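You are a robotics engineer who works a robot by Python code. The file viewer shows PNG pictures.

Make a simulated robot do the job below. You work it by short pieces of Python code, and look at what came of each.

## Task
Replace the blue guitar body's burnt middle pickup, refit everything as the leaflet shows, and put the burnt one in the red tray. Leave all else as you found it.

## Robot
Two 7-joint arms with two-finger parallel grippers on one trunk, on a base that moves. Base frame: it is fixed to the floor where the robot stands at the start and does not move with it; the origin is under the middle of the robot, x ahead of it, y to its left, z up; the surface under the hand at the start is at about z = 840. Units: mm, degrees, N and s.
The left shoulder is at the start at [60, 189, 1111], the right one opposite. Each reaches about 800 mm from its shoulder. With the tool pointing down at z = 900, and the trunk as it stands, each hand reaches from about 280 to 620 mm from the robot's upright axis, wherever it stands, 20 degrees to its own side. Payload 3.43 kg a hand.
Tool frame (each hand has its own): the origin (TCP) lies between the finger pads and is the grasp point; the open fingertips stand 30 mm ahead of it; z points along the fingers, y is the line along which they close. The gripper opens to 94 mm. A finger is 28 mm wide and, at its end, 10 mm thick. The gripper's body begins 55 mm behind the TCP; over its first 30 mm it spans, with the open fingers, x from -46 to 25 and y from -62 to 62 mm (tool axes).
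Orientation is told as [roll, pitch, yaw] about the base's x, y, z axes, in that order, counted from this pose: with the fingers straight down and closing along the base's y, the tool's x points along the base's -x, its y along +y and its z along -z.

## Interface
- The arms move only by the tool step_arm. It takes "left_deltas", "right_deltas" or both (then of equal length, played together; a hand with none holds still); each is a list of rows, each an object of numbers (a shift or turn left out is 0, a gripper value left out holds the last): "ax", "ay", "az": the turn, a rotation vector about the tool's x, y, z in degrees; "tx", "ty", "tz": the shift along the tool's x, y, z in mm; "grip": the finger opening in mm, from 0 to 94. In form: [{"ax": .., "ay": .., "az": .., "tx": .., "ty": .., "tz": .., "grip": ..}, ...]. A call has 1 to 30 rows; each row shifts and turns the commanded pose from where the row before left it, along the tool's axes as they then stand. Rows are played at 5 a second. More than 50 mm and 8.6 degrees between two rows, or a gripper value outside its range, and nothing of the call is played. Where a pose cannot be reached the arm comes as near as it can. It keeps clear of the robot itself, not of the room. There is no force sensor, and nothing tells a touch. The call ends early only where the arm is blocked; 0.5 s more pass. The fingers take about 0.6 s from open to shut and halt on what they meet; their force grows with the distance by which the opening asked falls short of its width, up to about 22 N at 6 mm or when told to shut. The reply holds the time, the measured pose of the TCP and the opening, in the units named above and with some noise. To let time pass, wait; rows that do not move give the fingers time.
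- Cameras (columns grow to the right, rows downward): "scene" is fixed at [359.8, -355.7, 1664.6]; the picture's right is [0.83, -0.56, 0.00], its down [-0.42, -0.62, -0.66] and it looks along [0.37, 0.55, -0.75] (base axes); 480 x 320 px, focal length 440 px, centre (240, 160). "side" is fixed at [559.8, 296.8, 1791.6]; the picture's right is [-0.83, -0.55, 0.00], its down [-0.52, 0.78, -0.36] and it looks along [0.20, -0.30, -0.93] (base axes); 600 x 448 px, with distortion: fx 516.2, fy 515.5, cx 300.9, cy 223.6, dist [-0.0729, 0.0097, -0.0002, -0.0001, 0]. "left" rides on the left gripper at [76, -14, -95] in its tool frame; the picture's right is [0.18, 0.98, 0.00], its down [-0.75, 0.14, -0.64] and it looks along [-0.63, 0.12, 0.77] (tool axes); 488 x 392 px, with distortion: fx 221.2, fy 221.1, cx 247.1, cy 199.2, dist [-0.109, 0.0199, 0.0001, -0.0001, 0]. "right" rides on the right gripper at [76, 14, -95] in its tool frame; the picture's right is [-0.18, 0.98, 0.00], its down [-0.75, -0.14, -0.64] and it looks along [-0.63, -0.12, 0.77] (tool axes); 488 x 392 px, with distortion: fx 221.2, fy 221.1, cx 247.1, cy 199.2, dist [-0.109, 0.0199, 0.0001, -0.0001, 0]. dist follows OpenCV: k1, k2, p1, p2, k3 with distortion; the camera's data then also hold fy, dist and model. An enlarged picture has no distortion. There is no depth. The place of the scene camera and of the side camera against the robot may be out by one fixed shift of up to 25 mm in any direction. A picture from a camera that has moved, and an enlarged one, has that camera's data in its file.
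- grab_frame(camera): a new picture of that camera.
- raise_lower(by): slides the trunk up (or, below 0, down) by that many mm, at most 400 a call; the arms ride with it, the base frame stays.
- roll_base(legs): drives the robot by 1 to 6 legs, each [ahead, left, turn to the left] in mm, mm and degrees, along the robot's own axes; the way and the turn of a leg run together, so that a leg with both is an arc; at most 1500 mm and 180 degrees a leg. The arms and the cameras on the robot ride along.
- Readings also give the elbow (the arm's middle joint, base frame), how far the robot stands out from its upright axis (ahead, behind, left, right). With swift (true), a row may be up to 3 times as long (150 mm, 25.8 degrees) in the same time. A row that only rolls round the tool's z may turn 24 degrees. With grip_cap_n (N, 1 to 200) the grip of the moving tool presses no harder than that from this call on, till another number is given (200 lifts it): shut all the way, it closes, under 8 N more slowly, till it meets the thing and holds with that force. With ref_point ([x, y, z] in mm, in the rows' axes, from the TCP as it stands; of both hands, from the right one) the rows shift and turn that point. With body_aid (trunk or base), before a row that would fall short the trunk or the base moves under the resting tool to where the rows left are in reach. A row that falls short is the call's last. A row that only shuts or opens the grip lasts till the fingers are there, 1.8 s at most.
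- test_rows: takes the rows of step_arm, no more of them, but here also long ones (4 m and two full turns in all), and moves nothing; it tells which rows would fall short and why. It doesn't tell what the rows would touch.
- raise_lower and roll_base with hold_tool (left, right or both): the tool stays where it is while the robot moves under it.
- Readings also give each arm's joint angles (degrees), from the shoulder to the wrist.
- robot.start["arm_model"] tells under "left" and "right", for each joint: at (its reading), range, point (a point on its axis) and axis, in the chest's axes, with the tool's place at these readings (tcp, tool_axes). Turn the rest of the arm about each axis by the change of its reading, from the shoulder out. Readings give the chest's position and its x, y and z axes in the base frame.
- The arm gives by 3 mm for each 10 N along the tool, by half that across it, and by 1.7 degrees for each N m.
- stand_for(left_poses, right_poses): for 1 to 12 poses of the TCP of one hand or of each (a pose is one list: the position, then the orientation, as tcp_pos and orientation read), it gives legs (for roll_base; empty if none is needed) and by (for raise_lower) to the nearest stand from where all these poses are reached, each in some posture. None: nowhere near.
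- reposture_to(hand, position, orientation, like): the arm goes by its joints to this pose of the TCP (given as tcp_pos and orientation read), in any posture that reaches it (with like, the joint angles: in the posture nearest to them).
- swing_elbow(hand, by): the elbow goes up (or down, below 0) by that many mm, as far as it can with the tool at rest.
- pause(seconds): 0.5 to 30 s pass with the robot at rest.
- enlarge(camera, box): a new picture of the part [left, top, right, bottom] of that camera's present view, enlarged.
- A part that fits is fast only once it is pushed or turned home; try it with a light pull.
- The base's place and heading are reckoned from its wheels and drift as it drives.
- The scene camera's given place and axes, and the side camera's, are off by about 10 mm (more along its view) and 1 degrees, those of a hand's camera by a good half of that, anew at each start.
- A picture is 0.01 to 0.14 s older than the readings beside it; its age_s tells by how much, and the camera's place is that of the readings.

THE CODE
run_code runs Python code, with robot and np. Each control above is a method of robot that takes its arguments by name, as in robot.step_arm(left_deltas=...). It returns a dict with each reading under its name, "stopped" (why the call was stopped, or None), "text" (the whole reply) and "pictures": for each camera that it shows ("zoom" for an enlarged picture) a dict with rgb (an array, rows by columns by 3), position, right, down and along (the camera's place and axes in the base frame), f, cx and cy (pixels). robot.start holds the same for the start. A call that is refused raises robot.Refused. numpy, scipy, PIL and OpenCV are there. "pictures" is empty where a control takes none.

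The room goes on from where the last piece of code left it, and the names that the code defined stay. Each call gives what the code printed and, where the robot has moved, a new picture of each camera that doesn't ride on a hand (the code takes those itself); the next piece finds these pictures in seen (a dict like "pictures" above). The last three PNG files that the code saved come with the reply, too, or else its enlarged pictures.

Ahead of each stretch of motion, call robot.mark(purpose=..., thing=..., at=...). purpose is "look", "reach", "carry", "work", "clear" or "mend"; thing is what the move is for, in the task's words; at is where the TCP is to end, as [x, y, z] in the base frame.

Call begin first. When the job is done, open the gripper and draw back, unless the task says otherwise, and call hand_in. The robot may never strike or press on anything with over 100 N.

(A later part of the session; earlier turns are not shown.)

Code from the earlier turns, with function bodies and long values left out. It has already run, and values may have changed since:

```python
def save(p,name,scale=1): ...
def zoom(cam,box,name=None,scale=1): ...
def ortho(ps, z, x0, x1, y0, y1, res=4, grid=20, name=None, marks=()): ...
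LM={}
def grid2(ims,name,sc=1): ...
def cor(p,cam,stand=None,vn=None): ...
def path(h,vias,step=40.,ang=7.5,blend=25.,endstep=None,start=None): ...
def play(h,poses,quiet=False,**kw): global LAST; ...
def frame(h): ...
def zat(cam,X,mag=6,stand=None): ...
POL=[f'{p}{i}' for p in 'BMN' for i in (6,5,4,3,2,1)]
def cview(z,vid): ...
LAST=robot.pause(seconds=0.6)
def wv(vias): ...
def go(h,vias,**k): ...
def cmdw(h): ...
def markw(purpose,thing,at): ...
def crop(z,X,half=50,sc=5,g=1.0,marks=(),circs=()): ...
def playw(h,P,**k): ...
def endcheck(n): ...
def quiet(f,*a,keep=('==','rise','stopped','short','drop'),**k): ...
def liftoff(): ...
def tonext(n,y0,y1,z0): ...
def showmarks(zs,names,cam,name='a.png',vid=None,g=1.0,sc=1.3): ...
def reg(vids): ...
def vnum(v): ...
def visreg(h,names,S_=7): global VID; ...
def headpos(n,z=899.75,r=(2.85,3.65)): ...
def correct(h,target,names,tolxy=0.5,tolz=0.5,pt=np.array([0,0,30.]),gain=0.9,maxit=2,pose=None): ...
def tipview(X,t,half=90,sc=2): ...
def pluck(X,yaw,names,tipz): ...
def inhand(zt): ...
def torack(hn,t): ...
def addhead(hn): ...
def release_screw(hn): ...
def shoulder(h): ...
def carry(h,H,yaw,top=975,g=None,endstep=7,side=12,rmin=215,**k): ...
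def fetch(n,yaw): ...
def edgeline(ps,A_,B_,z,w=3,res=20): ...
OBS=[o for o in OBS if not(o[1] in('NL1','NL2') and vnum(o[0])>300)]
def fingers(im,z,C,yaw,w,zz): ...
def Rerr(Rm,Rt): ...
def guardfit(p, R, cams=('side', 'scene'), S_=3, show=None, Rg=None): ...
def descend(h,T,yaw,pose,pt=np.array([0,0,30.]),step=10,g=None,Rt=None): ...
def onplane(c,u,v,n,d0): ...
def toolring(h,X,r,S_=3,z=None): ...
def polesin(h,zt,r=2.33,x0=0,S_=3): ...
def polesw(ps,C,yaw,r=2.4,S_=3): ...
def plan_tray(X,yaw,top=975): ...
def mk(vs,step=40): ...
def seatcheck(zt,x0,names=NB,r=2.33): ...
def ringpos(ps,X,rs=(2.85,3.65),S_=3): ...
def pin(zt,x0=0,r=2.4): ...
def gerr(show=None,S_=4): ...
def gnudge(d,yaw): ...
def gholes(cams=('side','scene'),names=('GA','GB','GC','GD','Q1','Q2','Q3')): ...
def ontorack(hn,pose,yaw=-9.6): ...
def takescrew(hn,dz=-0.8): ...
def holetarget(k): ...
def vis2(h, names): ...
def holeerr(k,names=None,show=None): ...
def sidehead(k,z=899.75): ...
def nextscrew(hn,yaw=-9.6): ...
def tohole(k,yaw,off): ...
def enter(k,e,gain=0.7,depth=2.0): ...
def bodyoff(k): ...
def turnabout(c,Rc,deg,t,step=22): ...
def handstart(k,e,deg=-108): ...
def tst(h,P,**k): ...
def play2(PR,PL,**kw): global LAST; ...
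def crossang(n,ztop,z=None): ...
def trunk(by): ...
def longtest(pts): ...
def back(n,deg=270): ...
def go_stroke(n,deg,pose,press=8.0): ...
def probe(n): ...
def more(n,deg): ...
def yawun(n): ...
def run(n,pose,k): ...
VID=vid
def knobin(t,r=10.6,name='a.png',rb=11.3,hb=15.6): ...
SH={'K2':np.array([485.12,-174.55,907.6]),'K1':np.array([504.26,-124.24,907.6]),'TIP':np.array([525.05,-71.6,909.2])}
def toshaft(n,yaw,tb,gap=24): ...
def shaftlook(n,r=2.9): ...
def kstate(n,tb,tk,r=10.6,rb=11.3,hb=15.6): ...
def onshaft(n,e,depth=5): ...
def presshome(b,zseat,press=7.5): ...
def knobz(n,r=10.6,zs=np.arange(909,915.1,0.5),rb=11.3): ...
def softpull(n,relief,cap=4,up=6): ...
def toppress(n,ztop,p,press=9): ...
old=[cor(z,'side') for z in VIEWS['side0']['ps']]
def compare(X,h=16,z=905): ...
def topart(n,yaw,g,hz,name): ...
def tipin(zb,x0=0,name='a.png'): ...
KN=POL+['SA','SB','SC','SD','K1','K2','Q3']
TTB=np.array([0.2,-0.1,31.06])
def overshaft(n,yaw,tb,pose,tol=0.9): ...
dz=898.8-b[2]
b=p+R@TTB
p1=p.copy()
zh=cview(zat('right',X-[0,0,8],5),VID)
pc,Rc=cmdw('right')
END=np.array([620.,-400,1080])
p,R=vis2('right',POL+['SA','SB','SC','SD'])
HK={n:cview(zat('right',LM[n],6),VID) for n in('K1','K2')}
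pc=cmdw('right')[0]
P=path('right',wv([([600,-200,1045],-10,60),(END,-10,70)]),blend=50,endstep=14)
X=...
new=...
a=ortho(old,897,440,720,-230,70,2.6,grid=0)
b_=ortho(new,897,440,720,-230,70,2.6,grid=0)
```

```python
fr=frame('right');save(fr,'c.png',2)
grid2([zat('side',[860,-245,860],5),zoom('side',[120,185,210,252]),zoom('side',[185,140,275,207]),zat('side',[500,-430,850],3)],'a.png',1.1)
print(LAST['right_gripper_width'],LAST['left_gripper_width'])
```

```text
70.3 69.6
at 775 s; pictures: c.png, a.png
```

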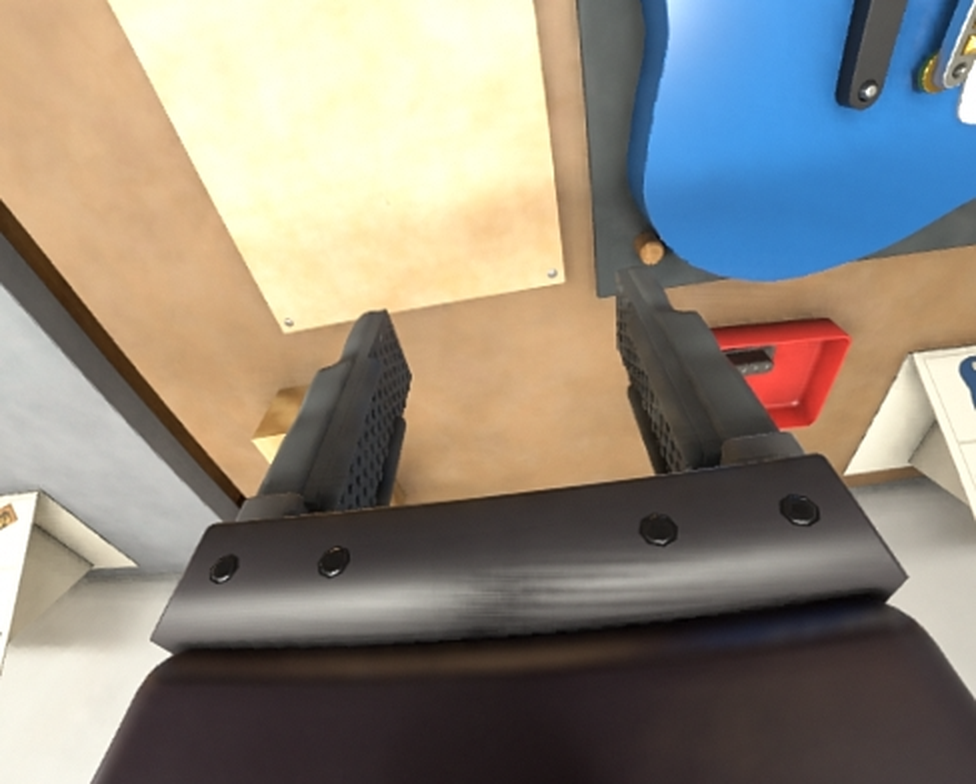

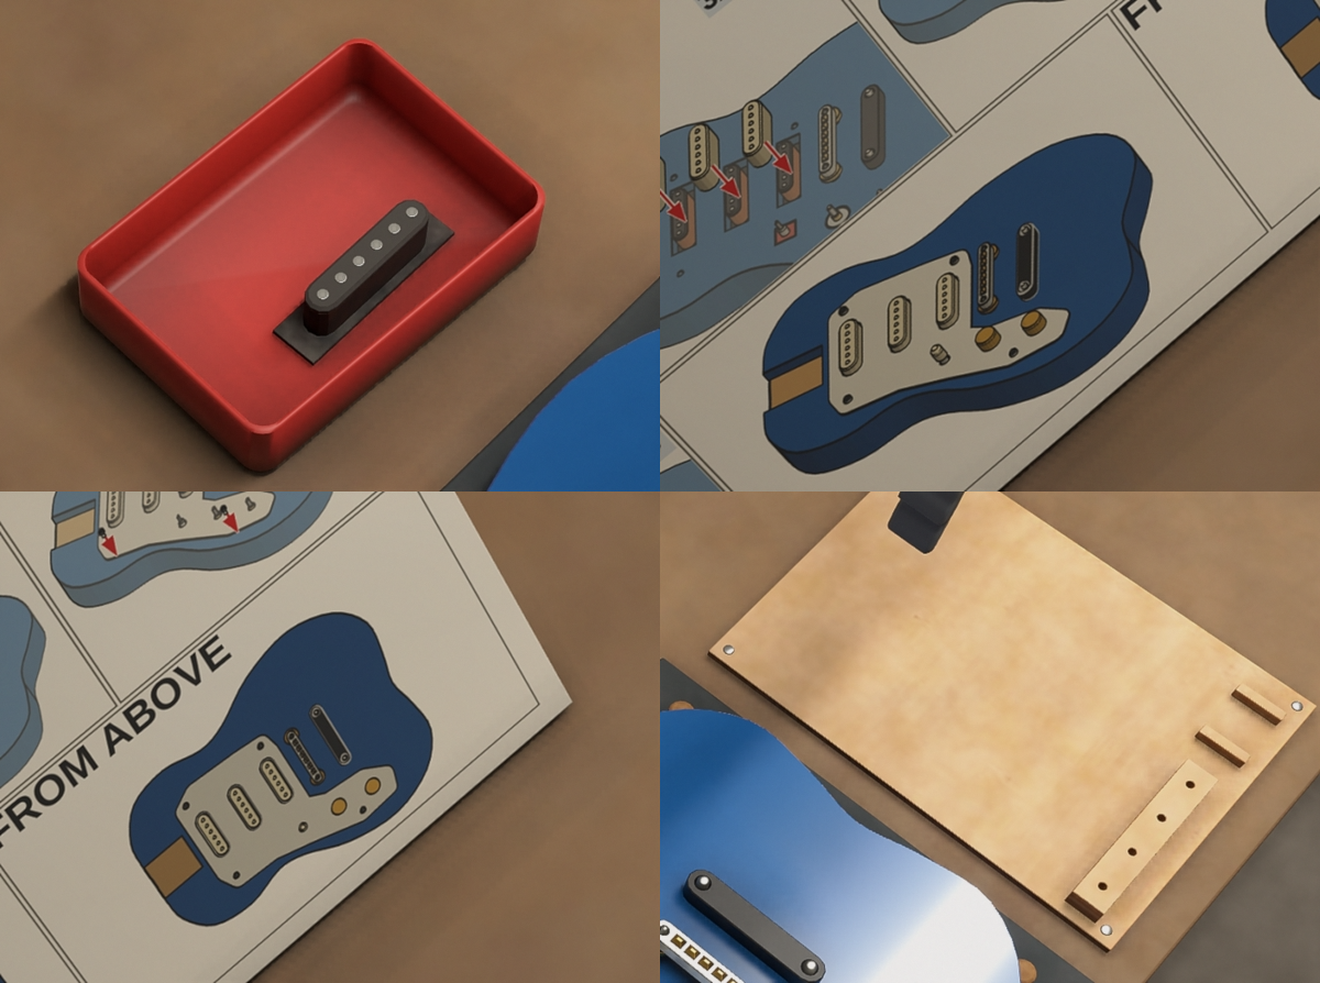

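Request:
hand_in()

```text
Handed in.
```

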